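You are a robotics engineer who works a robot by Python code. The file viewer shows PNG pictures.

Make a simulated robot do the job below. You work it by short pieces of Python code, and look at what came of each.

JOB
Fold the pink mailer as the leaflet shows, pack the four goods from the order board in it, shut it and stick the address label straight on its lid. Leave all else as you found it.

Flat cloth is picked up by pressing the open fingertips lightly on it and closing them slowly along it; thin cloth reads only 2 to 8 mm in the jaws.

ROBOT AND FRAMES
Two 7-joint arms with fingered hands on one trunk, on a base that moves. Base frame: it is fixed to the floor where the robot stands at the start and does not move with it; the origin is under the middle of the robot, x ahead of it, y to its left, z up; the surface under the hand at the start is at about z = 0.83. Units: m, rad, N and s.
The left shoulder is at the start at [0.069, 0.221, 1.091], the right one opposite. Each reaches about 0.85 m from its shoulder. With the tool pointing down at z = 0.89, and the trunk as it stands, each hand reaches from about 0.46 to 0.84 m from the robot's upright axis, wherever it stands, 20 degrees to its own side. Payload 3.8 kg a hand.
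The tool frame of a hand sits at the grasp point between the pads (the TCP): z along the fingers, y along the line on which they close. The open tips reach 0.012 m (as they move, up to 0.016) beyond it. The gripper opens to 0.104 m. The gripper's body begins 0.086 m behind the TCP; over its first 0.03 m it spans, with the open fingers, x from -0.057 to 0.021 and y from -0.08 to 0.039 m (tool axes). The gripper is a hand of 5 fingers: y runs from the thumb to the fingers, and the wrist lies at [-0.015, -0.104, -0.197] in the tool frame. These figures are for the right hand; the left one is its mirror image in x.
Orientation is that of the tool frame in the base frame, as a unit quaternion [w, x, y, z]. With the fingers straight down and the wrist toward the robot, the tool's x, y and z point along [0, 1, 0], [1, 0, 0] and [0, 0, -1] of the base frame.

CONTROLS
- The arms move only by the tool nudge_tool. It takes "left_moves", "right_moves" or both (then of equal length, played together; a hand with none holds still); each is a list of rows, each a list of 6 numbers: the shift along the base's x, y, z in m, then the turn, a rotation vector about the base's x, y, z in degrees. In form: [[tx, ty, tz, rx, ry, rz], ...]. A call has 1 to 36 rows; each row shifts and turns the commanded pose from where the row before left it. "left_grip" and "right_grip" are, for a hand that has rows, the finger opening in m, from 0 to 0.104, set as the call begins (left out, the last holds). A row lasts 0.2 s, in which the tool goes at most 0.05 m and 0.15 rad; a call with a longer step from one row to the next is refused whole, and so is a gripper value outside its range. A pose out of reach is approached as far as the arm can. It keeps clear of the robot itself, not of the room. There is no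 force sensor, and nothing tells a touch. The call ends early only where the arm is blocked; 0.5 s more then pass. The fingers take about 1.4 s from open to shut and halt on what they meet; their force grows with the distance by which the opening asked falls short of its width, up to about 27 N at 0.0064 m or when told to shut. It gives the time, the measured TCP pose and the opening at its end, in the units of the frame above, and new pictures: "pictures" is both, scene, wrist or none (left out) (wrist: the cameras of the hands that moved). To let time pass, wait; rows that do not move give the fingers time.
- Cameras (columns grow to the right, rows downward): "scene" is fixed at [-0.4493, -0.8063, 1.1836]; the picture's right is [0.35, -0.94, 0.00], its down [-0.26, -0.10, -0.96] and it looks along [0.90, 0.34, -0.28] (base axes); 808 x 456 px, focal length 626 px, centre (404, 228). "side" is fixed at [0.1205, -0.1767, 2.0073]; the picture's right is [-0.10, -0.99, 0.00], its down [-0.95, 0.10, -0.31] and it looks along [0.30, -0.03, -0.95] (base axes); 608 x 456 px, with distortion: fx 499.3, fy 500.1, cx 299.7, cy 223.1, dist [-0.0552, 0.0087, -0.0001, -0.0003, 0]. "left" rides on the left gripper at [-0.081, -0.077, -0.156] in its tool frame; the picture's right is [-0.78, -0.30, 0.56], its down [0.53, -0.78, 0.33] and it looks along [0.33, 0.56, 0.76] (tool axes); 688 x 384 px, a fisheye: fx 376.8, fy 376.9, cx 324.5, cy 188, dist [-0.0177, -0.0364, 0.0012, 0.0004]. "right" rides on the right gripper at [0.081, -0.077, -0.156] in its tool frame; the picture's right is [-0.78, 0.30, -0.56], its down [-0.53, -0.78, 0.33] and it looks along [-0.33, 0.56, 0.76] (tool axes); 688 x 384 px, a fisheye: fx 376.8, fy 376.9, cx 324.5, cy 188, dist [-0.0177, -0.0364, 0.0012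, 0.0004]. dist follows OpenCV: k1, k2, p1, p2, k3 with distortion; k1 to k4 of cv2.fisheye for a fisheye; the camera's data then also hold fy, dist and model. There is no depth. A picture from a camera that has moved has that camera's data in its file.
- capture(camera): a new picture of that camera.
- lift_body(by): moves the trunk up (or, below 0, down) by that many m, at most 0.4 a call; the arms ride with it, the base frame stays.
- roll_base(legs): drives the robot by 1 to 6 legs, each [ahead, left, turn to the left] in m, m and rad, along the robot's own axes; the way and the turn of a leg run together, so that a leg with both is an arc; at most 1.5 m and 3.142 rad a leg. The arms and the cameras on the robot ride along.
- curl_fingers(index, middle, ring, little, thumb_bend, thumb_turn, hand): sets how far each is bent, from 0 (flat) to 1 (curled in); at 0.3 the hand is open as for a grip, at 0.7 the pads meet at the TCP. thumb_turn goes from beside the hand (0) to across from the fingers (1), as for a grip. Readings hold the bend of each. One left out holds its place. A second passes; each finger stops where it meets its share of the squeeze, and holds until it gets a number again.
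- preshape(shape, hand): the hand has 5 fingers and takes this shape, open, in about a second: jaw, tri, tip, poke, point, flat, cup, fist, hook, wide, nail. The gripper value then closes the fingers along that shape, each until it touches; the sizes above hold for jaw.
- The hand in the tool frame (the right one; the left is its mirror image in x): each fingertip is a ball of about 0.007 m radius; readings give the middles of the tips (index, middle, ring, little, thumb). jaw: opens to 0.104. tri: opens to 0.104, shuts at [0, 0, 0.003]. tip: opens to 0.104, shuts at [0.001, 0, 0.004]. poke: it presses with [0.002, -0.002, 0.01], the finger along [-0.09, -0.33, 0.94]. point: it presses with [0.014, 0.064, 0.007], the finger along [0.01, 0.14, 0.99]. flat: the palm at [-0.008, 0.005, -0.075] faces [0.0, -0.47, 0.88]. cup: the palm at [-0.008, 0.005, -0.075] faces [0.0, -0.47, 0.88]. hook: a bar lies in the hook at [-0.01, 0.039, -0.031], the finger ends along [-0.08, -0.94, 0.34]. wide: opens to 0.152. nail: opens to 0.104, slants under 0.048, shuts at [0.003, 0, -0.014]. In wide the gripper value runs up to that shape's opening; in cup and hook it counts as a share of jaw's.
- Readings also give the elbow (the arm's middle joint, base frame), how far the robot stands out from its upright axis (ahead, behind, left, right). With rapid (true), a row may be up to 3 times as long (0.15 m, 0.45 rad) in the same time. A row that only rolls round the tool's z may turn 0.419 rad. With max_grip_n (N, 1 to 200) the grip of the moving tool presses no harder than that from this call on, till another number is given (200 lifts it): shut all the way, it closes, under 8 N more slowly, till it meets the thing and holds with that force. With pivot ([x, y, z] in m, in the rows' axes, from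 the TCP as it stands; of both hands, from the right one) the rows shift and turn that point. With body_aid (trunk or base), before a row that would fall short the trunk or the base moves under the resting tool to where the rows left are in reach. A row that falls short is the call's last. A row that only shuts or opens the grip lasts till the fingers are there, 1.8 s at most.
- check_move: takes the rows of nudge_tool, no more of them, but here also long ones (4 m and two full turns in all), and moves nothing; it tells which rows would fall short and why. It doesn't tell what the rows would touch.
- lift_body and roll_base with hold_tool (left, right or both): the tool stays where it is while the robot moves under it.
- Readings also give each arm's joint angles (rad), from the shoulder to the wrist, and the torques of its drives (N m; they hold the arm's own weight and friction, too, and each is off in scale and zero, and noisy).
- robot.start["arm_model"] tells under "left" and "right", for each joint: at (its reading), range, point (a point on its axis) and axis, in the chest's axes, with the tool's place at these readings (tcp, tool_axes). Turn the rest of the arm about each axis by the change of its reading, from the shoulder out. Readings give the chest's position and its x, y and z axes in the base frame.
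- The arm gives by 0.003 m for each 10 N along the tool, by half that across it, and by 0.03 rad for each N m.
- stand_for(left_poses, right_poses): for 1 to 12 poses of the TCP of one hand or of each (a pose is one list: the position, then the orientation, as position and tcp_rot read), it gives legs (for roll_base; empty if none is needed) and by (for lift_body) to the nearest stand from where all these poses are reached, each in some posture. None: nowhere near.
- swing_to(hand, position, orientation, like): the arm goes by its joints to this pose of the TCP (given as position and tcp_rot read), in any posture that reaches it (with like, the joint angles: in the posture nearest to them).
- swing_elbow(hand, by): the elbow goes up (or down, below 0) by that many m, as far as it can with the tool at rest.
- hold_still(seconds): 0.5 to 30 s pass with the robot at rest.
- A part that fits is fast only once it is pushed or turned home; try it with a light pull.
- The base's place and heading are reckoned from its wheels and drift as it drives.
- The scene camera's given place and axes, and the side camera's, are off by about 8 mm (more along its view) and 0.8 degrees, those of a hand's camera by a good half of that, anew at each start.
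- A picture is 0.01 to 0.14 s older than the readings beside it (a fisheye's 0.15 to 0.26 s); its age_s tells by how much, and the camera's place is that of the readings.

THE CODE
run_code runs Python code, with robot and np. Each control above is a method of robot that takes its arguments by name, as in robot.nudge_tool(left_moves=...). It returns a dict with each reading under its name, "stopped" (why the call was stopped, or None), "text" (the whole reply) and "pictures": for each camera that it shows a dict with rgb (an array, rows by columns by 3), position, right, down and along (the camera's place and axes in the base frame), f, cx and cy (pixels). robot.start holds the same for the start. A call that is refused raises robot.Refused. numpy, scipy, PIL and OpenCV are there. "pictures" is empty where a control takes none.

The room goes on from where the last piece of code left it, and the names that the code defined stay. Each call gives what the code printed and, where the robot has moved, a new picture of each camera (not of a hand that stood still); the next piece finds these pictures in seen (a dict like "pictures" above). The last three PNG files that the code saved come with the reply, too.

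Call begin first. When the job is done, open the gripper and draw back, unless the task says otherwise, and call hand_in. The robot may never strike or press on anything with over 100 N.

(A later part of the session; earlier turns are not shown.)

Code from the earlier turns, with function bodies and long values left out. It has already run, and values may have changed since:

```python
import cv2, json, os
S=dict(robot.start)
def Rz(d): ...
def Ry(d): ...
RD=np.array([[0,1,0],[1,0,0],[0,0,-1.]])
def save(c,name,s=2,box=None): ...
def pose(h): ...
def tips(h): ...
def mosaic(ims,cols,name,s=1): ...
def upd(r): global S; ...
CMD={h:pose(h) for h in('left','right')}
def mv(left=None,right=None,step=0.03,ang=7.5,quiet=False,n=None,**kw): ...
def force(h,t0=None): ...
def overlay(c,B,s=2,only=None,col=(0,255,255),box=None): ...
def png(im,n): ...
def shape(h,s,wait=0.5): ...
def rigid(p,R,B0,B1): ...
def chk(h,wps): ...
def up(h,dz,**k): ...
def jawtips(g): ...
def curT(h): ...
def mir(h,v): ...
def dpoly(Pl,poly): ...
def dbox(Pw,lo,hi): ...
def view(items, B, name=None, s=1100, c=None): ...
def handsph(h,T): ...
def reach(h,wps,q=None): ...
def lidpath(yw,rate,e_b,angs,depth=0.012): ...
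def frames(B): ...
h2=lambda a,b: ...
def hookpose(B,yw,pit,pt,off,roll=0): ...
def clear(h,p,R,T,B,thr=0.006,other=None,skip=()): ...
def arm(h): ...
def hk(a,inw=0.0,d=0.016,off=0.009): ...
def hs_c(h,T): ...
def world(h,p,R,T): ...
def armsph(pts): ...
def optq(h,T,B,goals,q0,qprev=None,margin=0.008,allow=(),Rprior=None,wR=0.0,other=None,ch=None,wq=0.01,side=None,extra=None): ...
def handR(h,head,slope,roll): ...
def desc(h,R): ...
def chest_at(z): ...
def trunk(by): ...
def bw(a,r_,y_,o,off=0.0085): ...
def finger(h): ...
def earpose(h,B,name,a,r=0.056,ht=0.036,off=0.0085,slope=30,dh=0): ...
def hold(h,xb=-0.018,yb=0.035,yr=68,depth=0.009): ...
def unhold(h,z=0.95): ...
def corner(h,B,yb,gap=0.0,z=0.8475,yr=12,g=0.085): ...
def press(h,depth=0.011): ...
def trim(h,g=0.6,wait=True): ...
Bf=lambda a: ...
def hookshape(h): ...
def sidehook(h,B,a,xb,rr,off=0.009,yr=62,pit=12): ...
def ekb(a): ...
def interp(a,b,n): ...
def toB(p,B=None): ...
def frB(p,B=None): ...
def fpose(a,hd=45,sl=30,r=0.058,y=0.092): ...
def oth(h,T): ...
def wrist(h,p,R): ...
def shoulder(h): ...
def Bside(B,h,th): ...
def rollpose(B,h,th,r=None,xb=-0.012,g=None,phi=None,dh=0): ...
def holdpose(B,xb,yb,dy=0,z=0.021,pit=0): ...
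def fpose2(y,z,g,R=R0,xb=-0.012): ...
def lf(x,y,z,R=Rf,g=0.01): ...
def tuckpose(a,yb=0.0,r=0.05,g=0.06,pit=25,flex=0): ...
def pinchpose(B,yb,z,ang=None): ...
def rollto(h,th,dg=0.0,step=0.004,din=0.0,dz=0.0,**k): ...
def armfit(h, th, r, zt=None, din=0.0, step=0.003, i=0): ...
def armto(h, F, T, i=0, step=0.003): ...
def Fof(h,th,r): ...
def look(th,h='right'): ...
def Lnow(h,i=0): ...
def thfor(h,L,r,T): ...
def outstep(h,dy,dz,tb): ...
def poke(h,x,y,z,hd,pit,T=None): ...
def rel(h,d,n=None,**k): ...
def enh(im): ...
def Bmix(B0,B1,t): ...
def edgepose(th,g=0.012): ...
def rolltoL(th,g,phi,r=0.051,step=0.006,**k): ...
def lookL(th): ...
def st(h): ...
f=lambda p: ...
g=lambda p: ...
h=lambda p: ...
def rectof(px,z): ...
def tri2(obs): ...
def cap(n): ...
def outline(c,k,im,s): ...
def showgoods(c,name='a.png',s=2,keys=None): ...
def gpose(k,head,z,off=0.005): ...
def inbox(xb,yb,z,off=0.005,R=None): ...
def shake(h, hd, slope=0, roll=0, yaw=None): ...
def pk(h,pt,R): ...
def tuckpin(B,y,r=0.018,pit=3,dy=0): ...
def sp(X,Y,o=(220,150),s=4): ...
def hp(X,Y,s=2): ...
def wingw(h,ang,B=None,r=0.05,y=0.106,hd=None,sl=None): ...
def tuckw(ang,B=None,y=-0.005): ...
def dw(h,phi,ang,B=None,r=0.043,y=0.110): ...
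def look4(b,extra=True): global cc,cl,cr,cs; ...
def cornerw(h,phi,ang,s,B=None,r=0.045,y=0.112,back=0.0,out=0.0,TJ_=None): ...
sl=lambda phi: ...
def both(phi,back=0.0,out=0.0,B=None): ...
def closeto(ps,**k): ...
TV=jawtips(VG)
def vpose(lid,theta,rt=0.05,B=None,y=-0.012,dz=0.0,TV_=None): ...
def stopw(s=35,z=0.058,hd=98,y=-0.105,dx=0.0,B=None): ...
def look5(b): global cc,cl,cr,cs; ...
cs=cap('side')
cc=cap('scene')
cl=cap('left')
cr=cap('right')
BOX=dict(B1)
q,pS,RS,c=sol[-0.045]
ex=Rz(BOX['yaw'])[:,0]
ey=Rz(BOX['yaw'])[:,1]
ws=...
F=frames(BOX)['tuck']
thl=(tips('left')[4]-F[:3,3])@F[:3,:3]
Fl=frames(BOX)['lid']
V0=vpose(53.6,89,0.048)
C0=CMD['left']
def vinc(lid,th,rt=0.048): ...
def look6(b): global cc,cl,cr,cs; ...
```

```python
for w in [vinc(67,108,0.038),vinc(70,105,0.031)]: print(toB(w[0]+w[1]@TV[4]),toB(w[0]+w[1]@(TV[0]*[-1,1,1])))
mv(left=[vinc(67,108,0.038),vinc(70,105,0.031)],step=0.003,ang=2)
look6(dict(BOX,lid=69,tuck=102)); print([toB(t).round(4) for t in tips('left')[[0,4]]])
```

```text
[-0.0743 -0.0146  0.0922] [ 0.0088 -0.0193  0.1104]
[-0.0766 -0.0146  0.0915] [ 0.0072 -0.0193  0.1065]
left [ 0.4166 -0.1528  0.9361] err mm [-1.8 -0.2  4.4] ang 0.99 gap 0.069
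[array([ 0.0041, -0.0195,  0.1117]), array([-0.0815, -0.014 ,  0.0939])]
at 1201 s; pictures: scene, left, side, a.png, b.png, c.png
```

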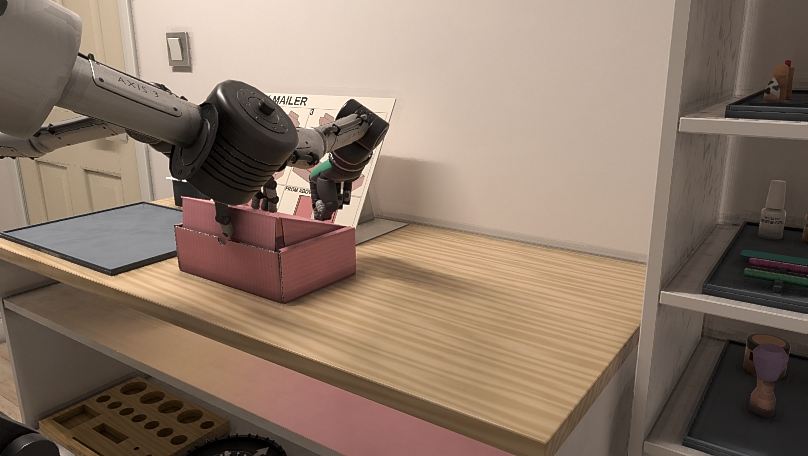

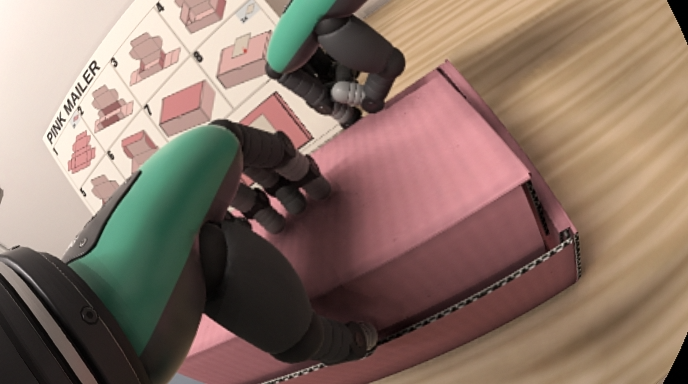

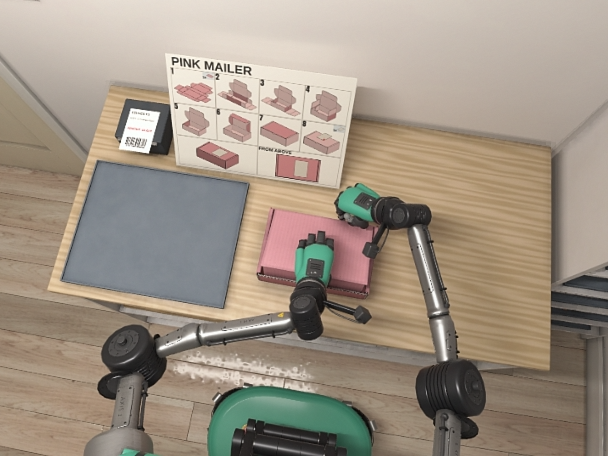

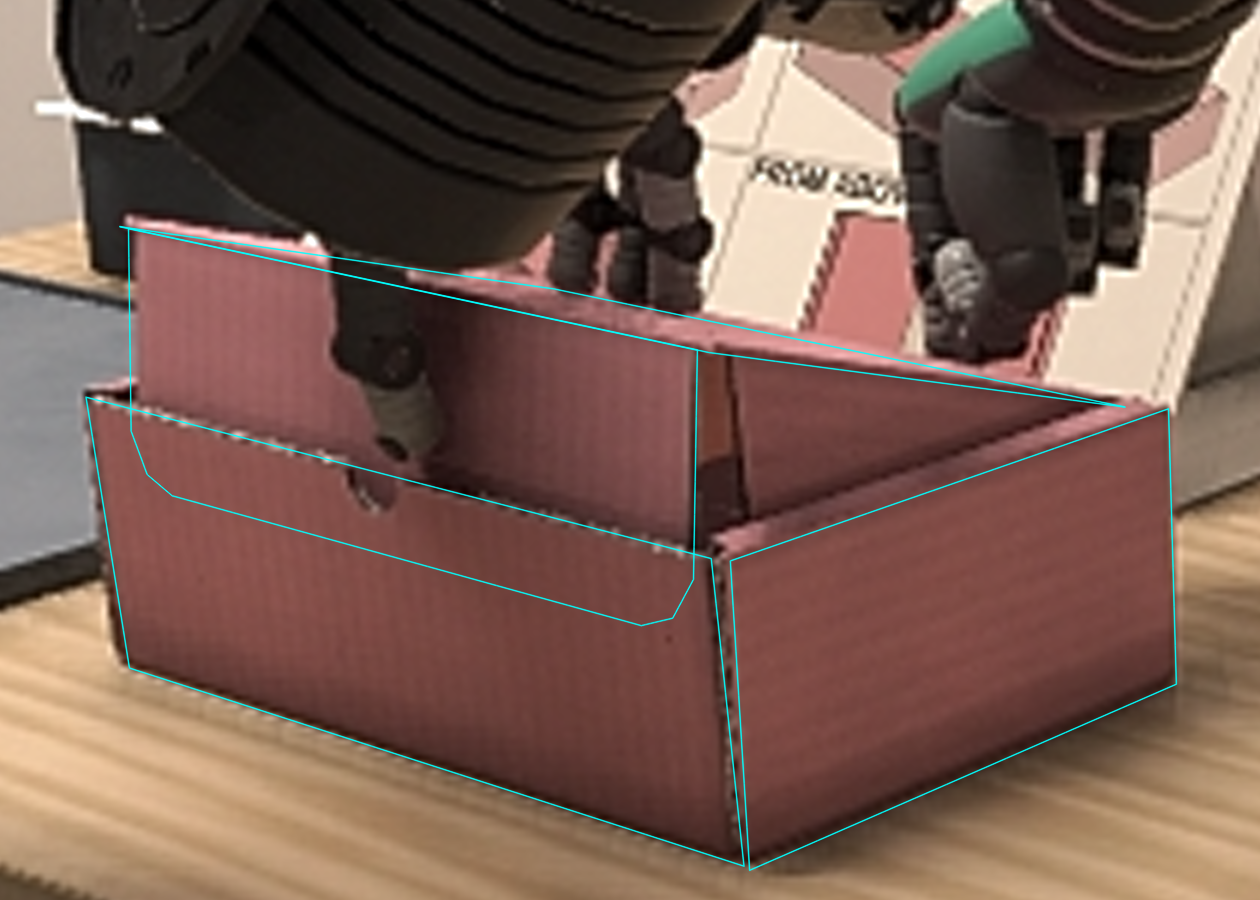

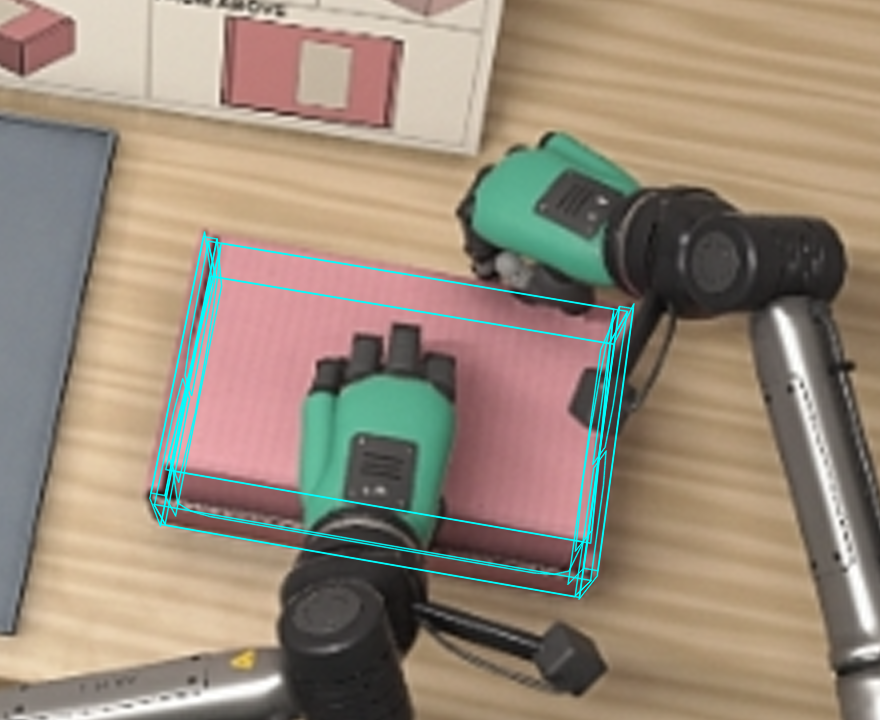

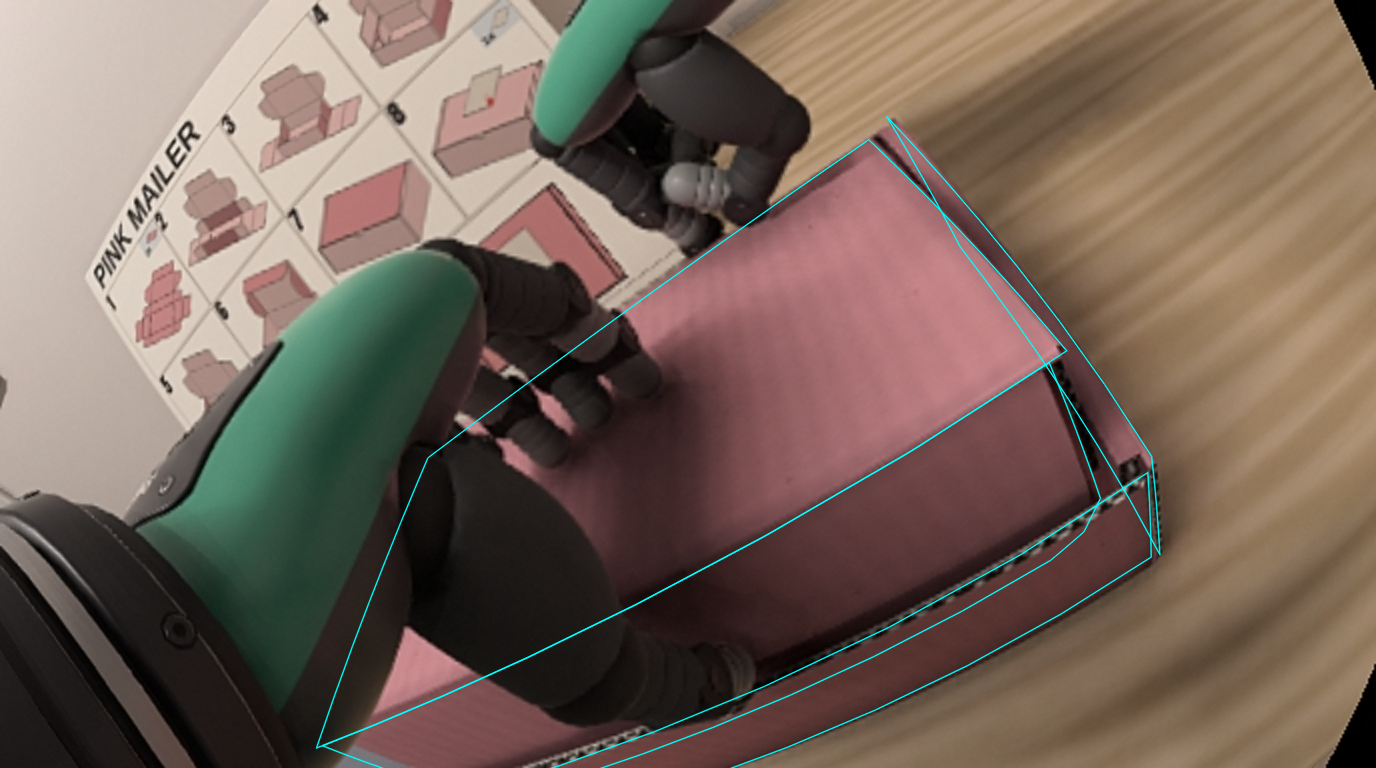

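```python
print(S['left_bend'])
upd(robot.curl_fingers(thumb_bend=0.22,hand='left')); print(S['left_bend'],[toB(t).round(4) for t in tips('left')])
p,R=CMD['right']
mv(right=[(p+0.012*ex,R),(p+0.015*ex+[0,0,0.06],R),(p+0.01*ex-0.14*ey+[0,0,0.08],R)],step=0.015,quiet=True)
look6(dict(BOX,lid=69,tuck=100))
```

```text
[0.44, 0.43, 0.48, 0.48, 0.43, 0.99]
[0.44, 0.43, 0.48, 0.48, 0.21, 0.99] [array([ 0.0057, -0.0189,  0.1101]), array([ 0.0055, -0.0026,  0.1104]), array([0.0003, 0.0144, 0.112 ]), array([-0.0016,  0.0298,  0.1247]), array([-0.103 , -0.0113,  0.0924])]
at 1206 s; pictures: scene, right, left, side, a.png, b.png, c.png
```

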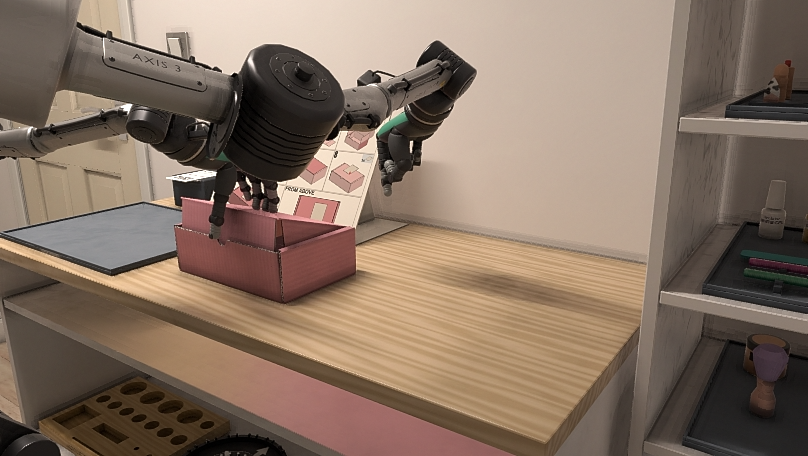

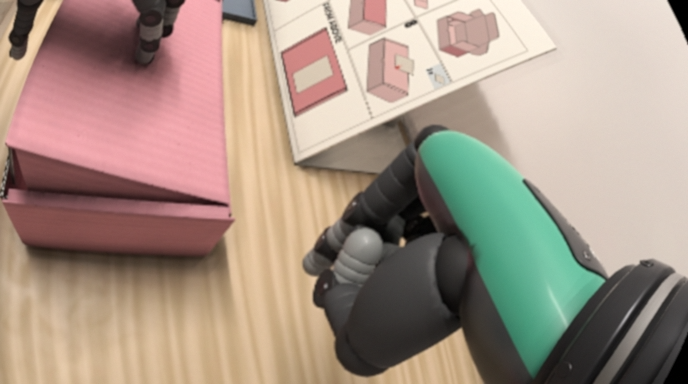

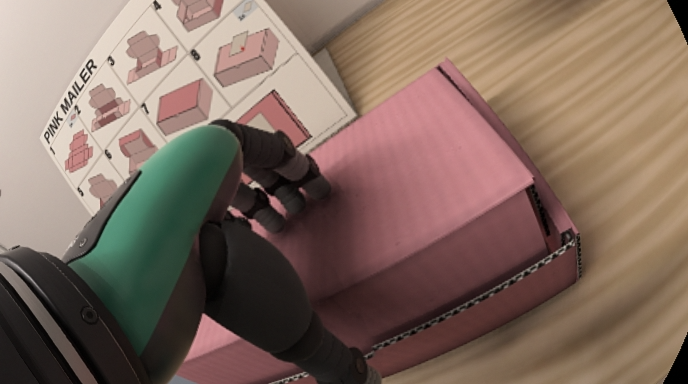

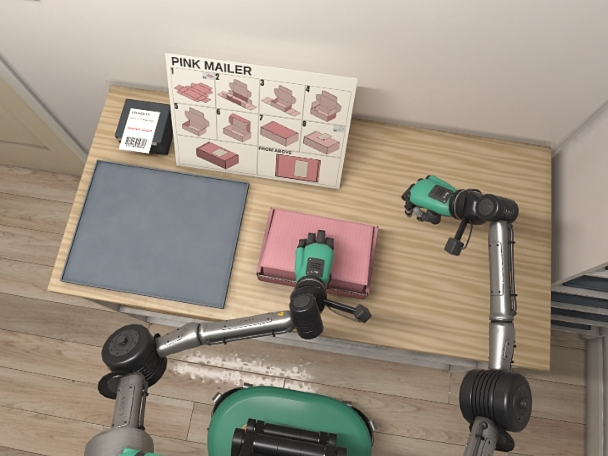

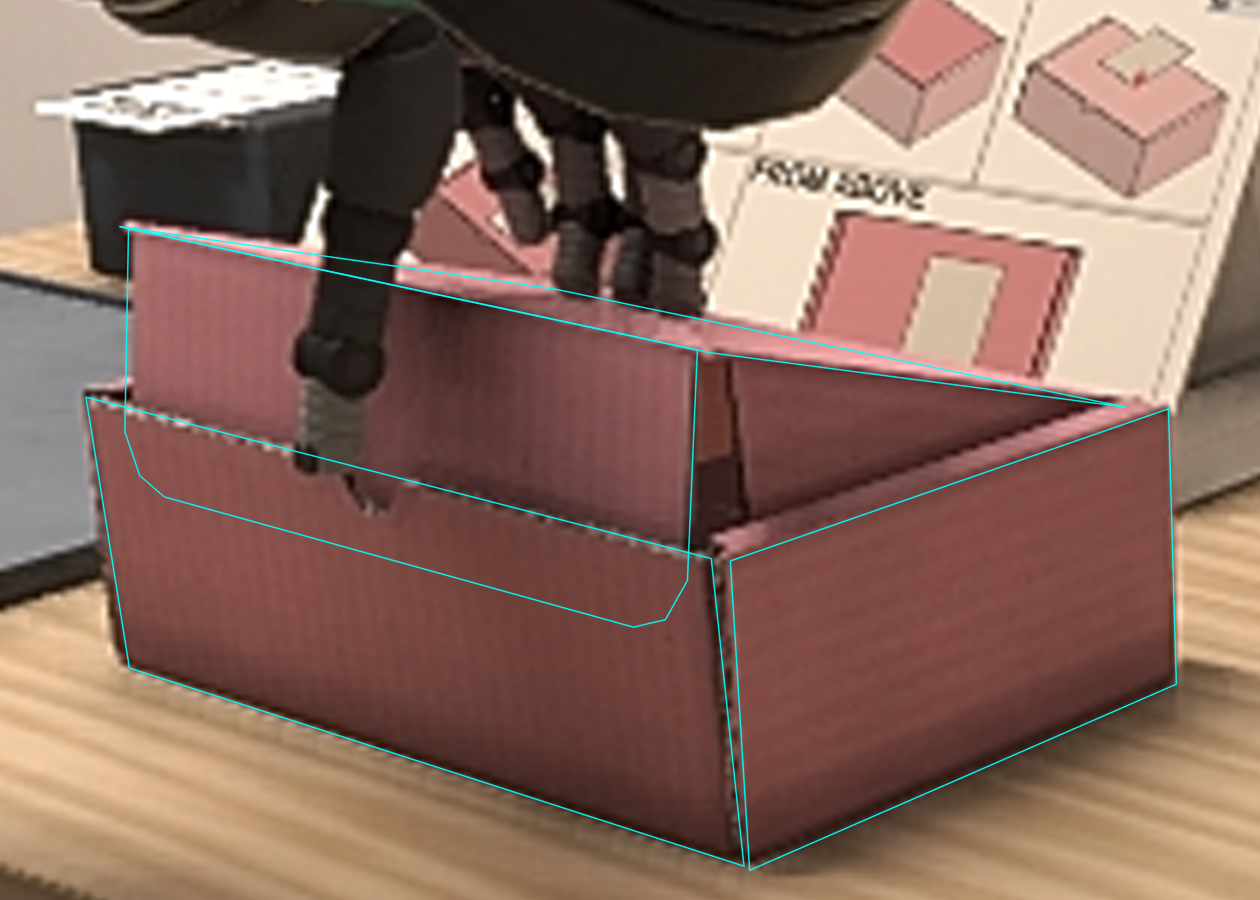

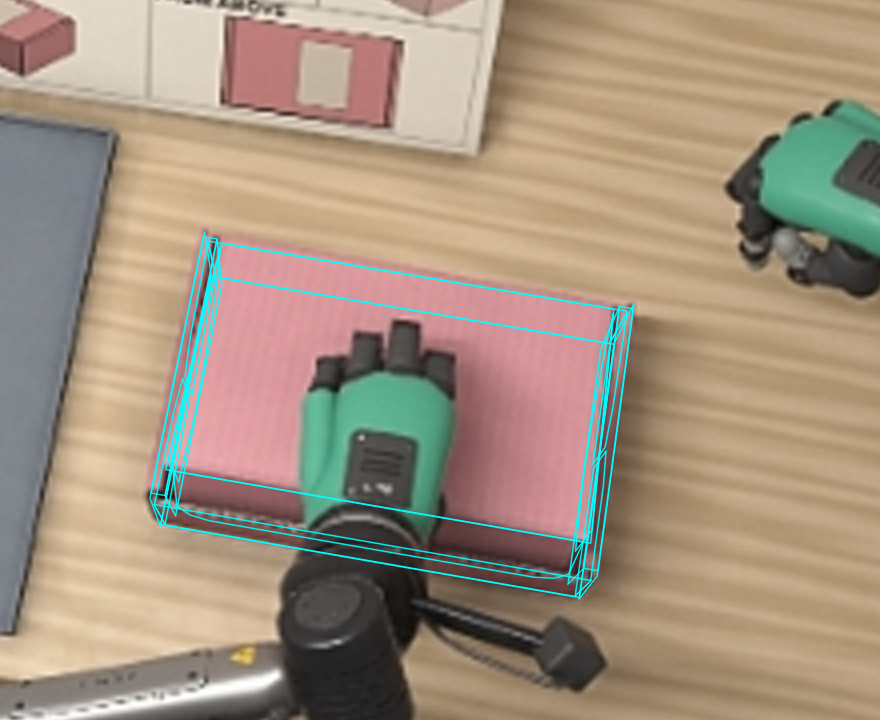

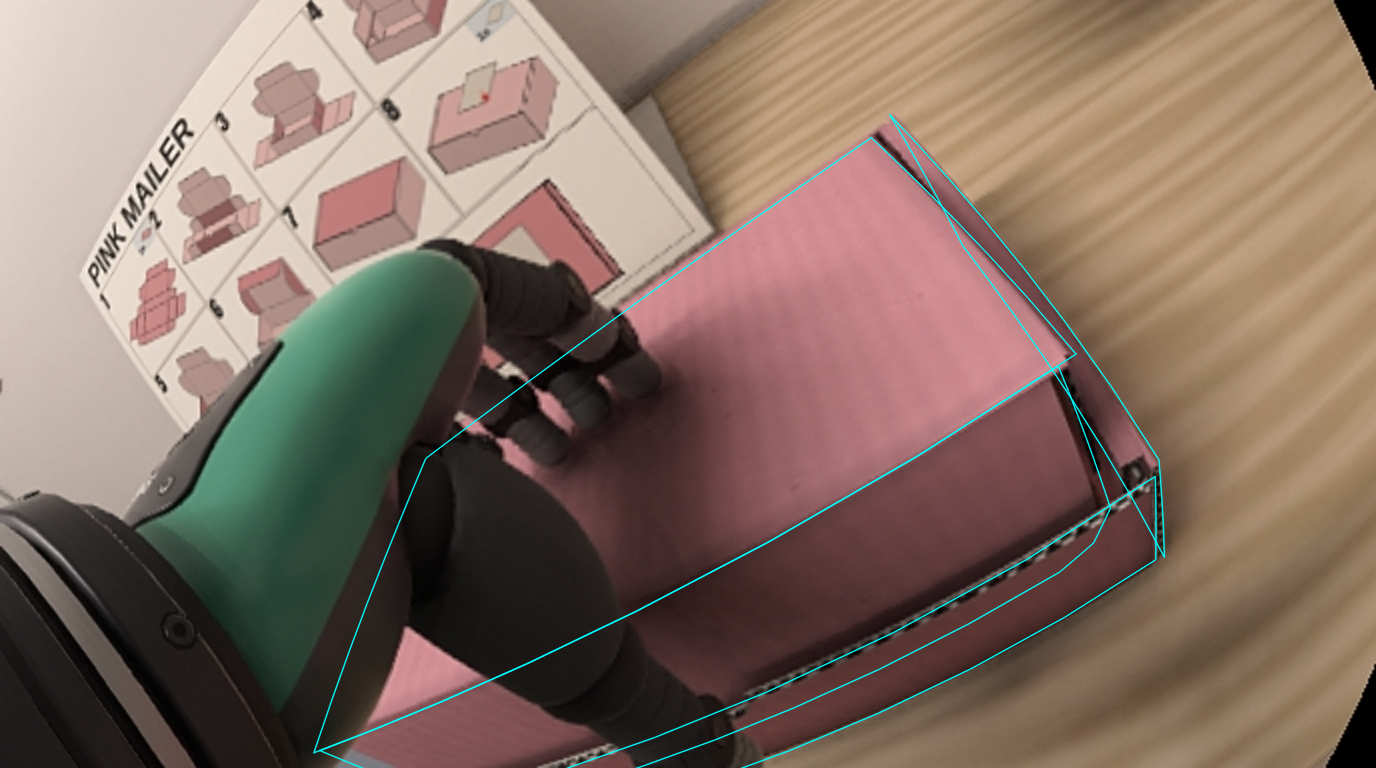

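```python
t0=force('left')
for d in [(-0.003,-0.005),(-0.003,-0.005),(-0.002,-0.004),(-0.001,-0.003),(0,-0.003)]:
    rel('left',ex*d[0]+[0,0,d[1]]); print(toB(tips('left')[1]).round(4),force('left',t0).round(1),(pose('left')[0]-CMD['left'][0]).round(4))
look6(dict(BOX,lid=85,tuck=91)); cr=cap('right'); save(cr,'c.png',3,(0,0,344,280))
```

```text
[ 0.0044 -0.0018  0.1067] [ 3.4 -1.2 -1.3] [ 0.0005 -0.0006  0.0043]
[ 0.0014 -0.0015  0.0999] [ 4.  -1.9 -1.6] [ 0.0005 -0.0003  0.0027]
[-0.0012 -0.0009  0.0963] [ 1.  -0.8 -0.4] [-0.0002  0.0005  0.0032]
[-0.001  -0.0001  0.0947] [ 2.2 -0.8 -1.7] [-0.0001  0.0013  0.0035]
[-0.0002 -0.0007  0.0907] [ 1.9  1.  -2. ] [0.0007 0.0007 0.0026]
at 1209 s; pictures: scene, left, side, a.png, b.png, c.png
```

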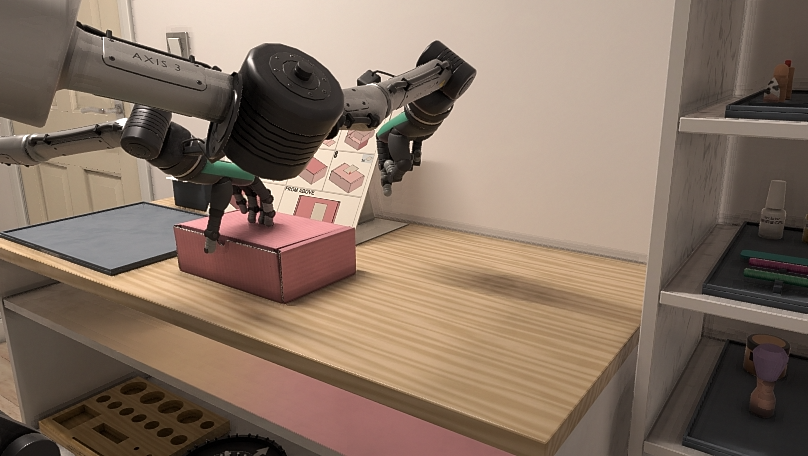

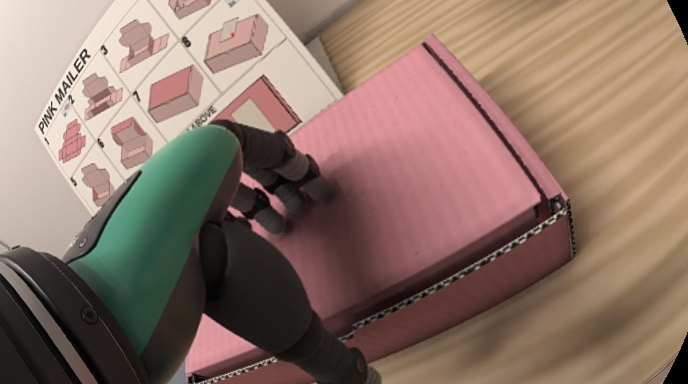

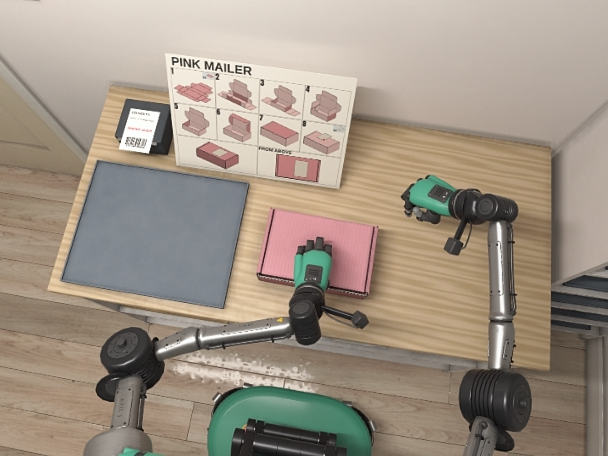

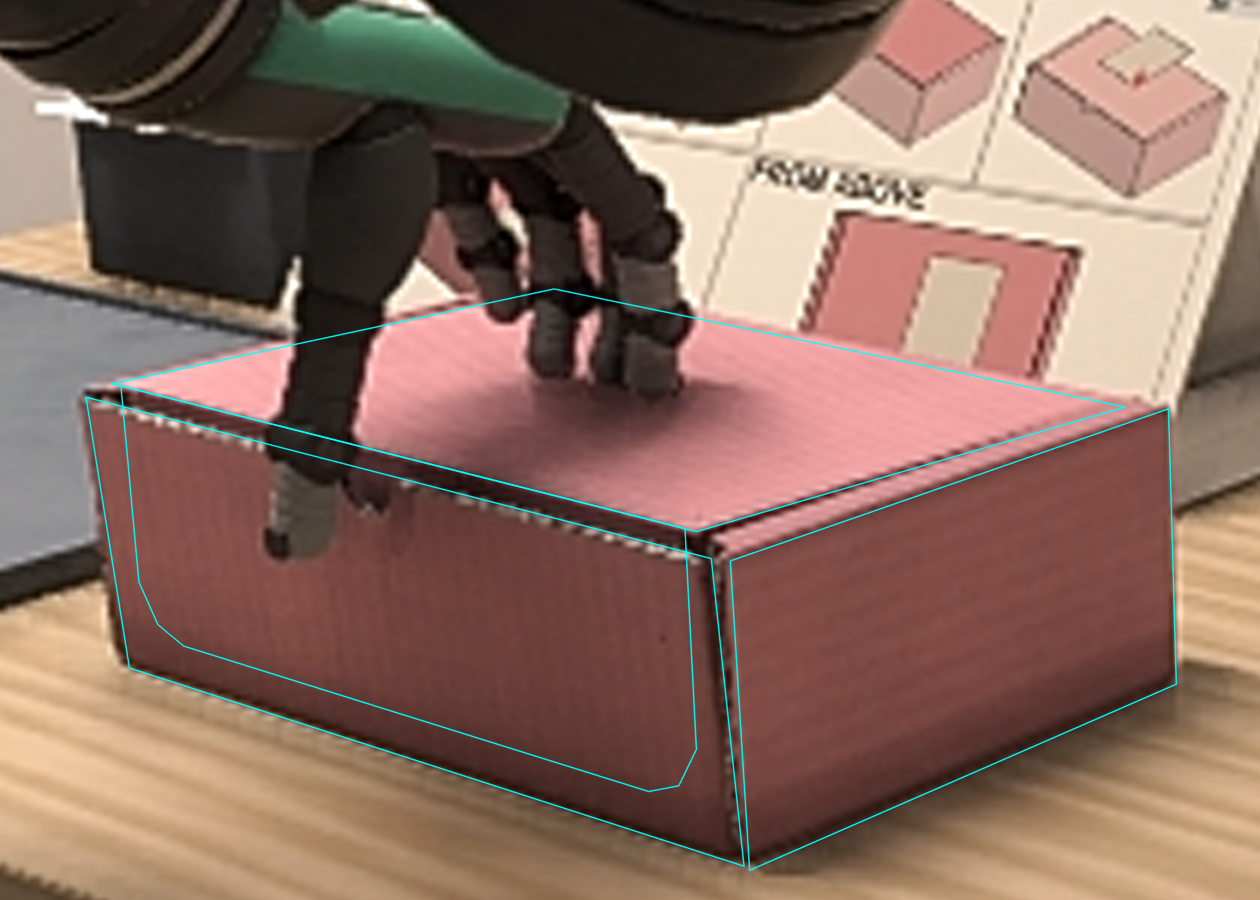

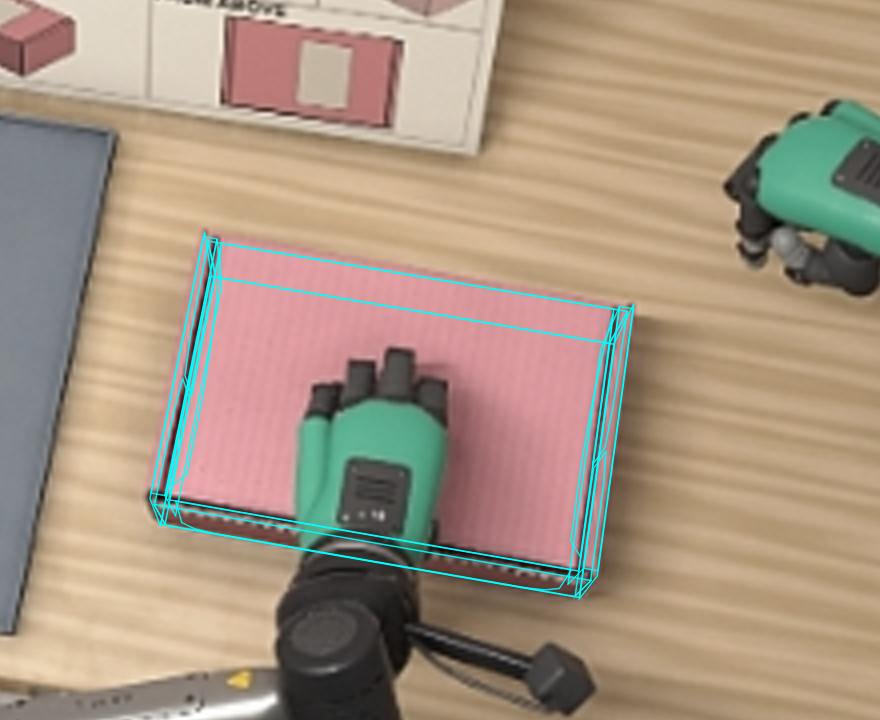

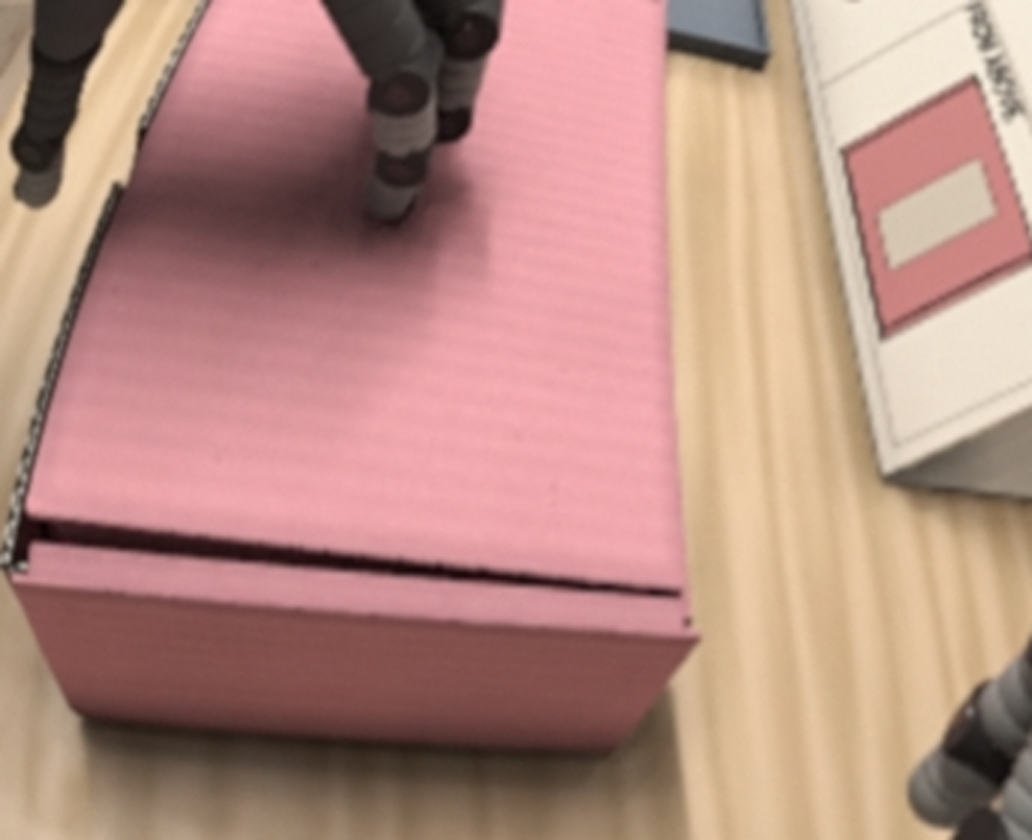

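```python
for d in [-0.002,-0.002,-0.002]:
    rel('left',[0,0,d]); F_=force('left',t0); print(toB(tips('left')[1]).round(4),F_.round(1),(pose('left')[0]-CMD['left'][0]).round(4))
    if F_[2]>5: break
c1=cap('scene'); r1=cap('right')
upd(robot.hold_still(seconds=4))
rel('left',[0,0,0.02]); rel('left',[0,0,0.04],n=3)
upd(robot.hold_still(seconds=2))
c2=cap('scene'); r2=cap('right')
z=lambda c,b,s: cv2.resize(c['rgb'][b[1]:b[3],b[0]:b[2]],None,fx=s,fy=s,interpolation=cv2.INTER_CUBIC)
mosaic([z(c1,(165,195,365,310),6),z(c2,(165,195,365,310),6)],1,'a.png'); mosaic([z(r1,(0,100,260,270),4),z(r2,(0,100,260,270),4)],1,'b.png')
```

```text
[-0.0009 -0.0012  0.0898] [ 3.8 -0.8 -1.6] [0.     0.0002 0.0036]
[-0.0019 -0.0014  0.086 ] [ 1.6 -0.7 -1.6] [-0.      0.0011  0.003 ]
[-0.0021 -0.0015  0.0858] [0.  2.2 3.3] [-0.0002  0.001   0.0047]
at 1219 s; pictures: scene, left, side, a.png, b.png
```

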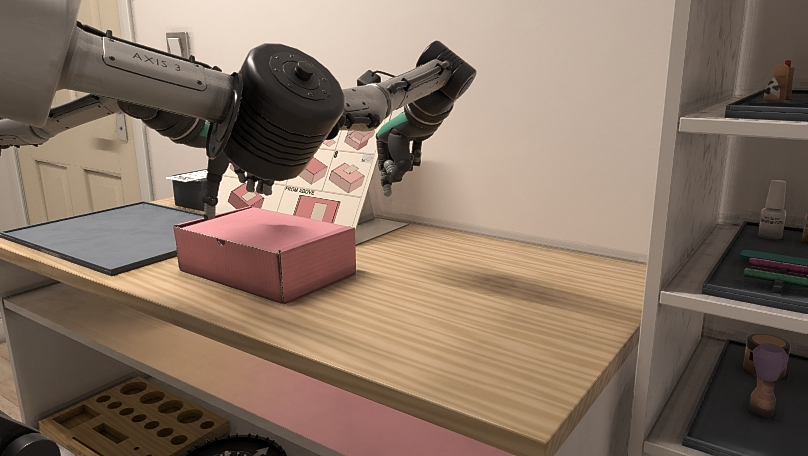

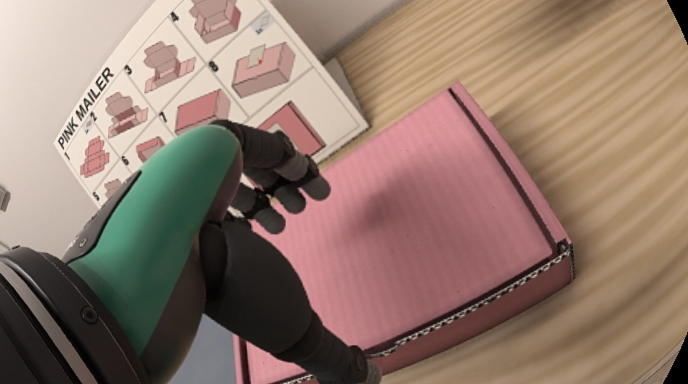

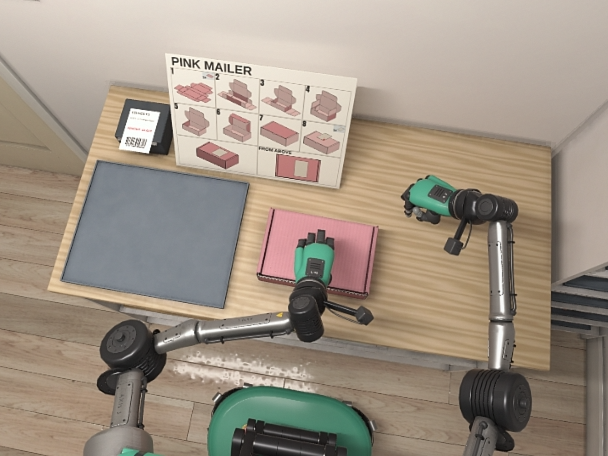

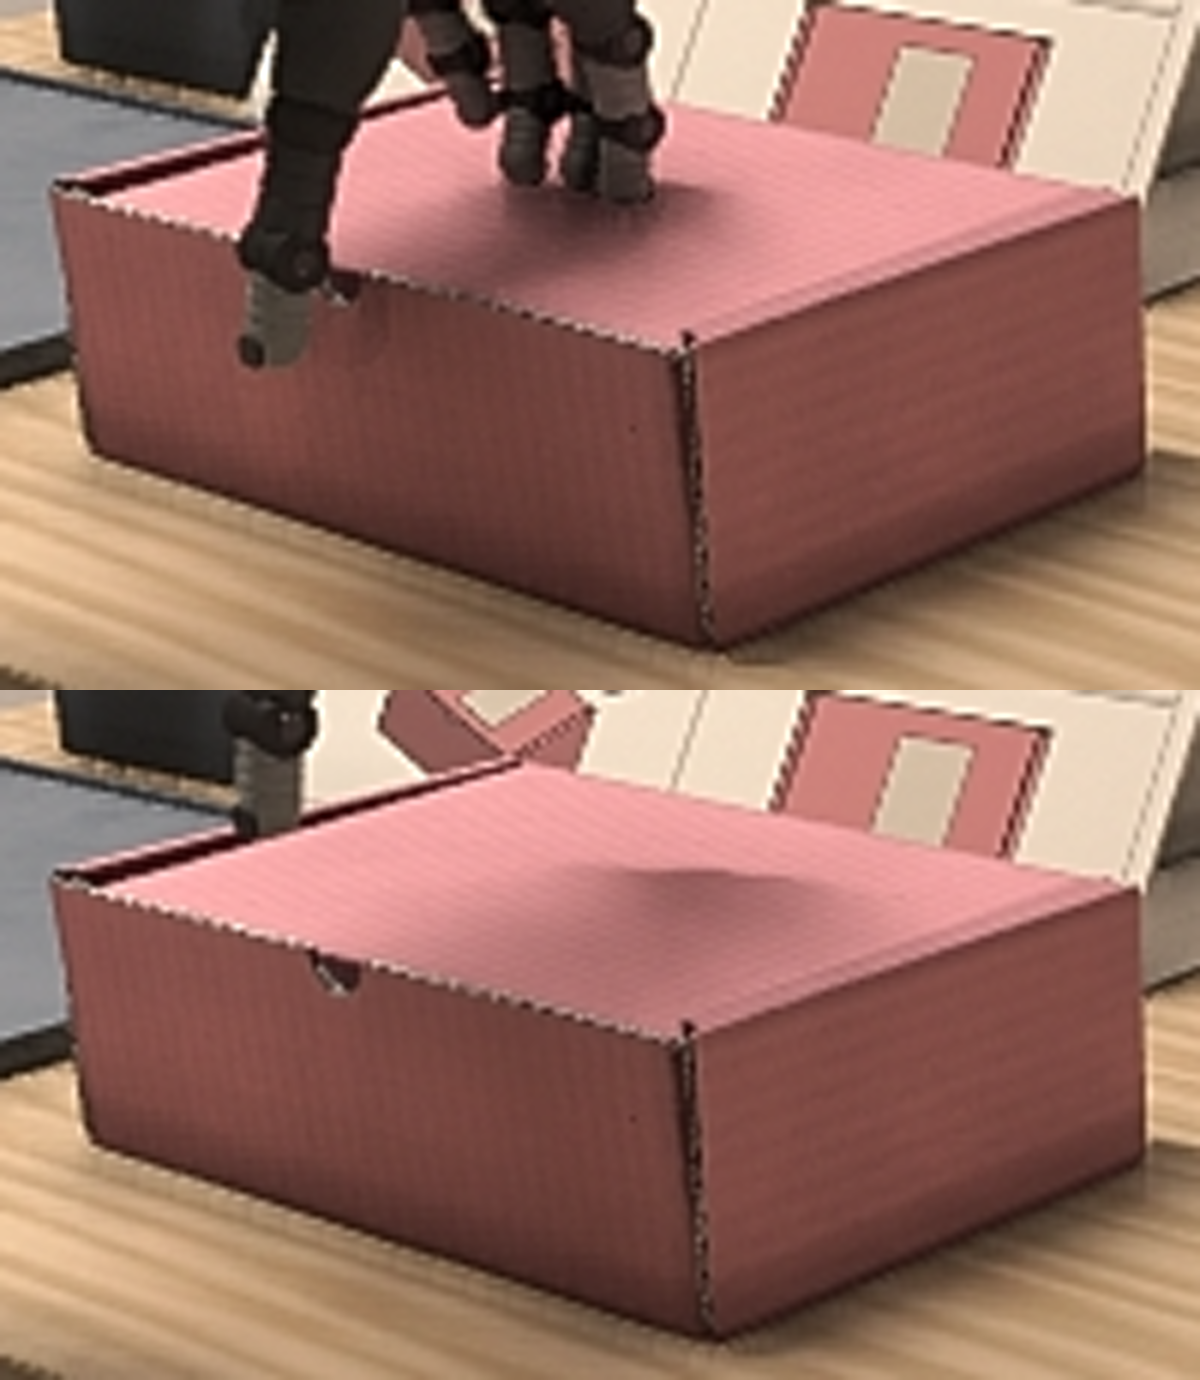

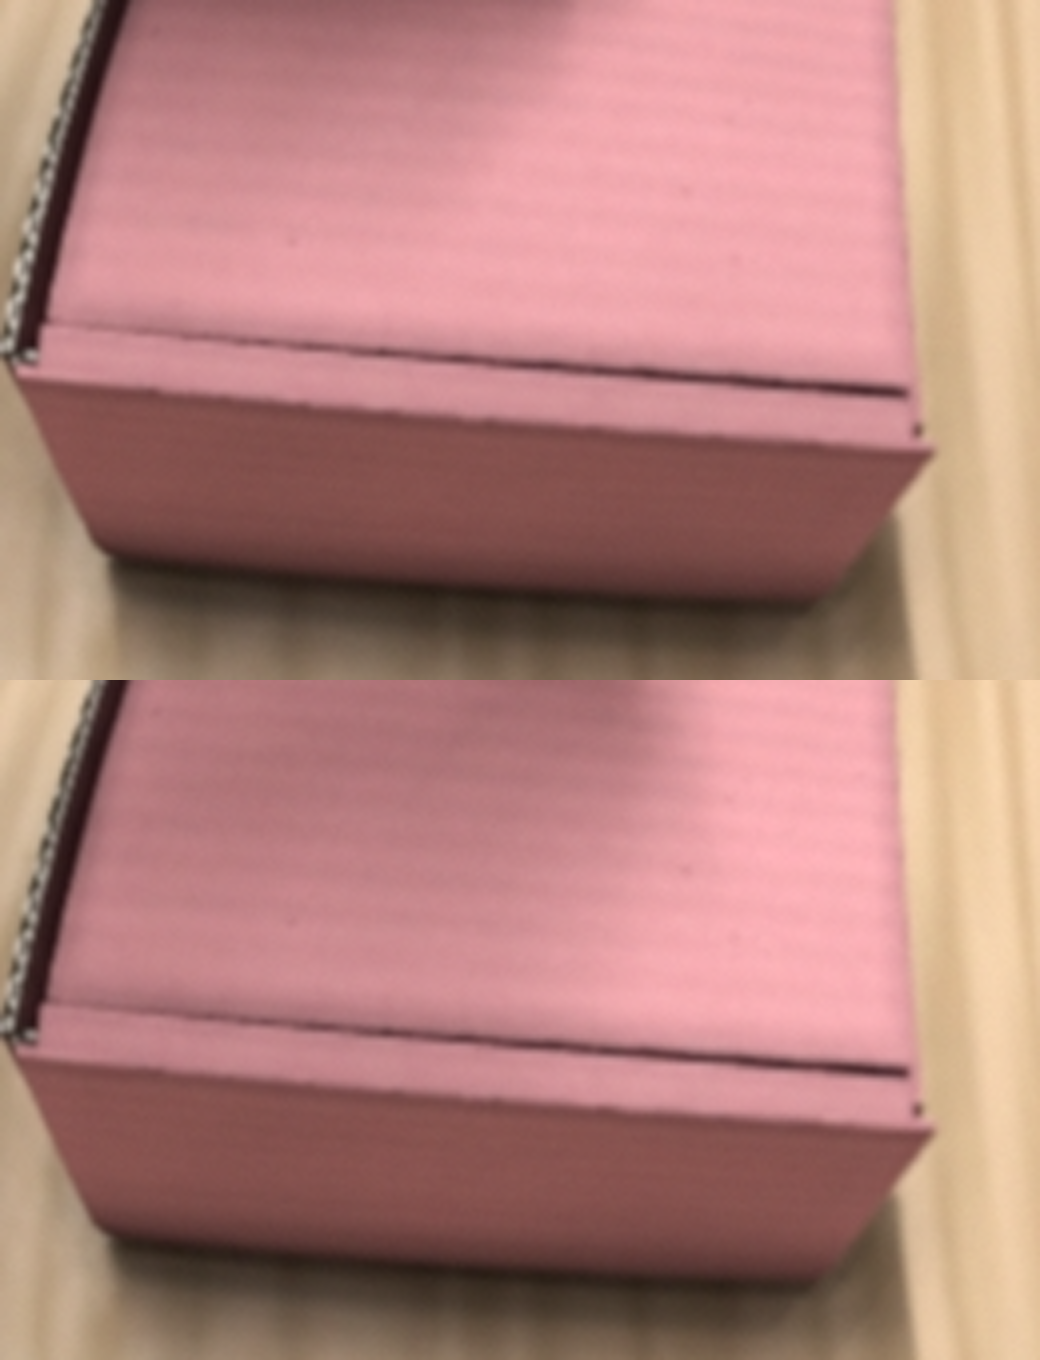

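```python
BOX.update(lid=89,tuck=90)
shape('left','jaw',0.5)
wr=[(np.array([0.45,-0.40,1.02]),Rz(25)@Ry(-10)@RD)]
Rv=Rz(35)@Ry(-25)@RD
wl=[(np.array([0.40,0.0,1.03]),Rz(10)@Ry(-20)@RD),(np.array([0.52,0.29,1.0]),Rv)]
a=chk('left',wl); b=chk('right',wr)
print(clear('left',*wl[-1],jawtips(0.104),BOX,thr=0.03))
if a and b:
    mv(right=wr); mv(left=wl); upd(robot.hold_still(seconds=0.5))
    v1=cap('left'); save(v1,'a.png',2); cs=cap('side'); cc=cap('scene'); save(cs,'b.png',8,(100,85,190,170))
```

```text
['every row is in reach']
['every row is in reach']
{}
right [ 0.4492 -0.4019  1.0188] err mm [-0.8 -1.9 -1.2] ang 0.36 gap 0.0001
left [0.5188 0.2887 1.0005] err mm [-1.2 -1.3  0.5] ang 0.2 gap 0.0953
at 1228 s; pictures: scene, right, left, side, a.png, b.png
```

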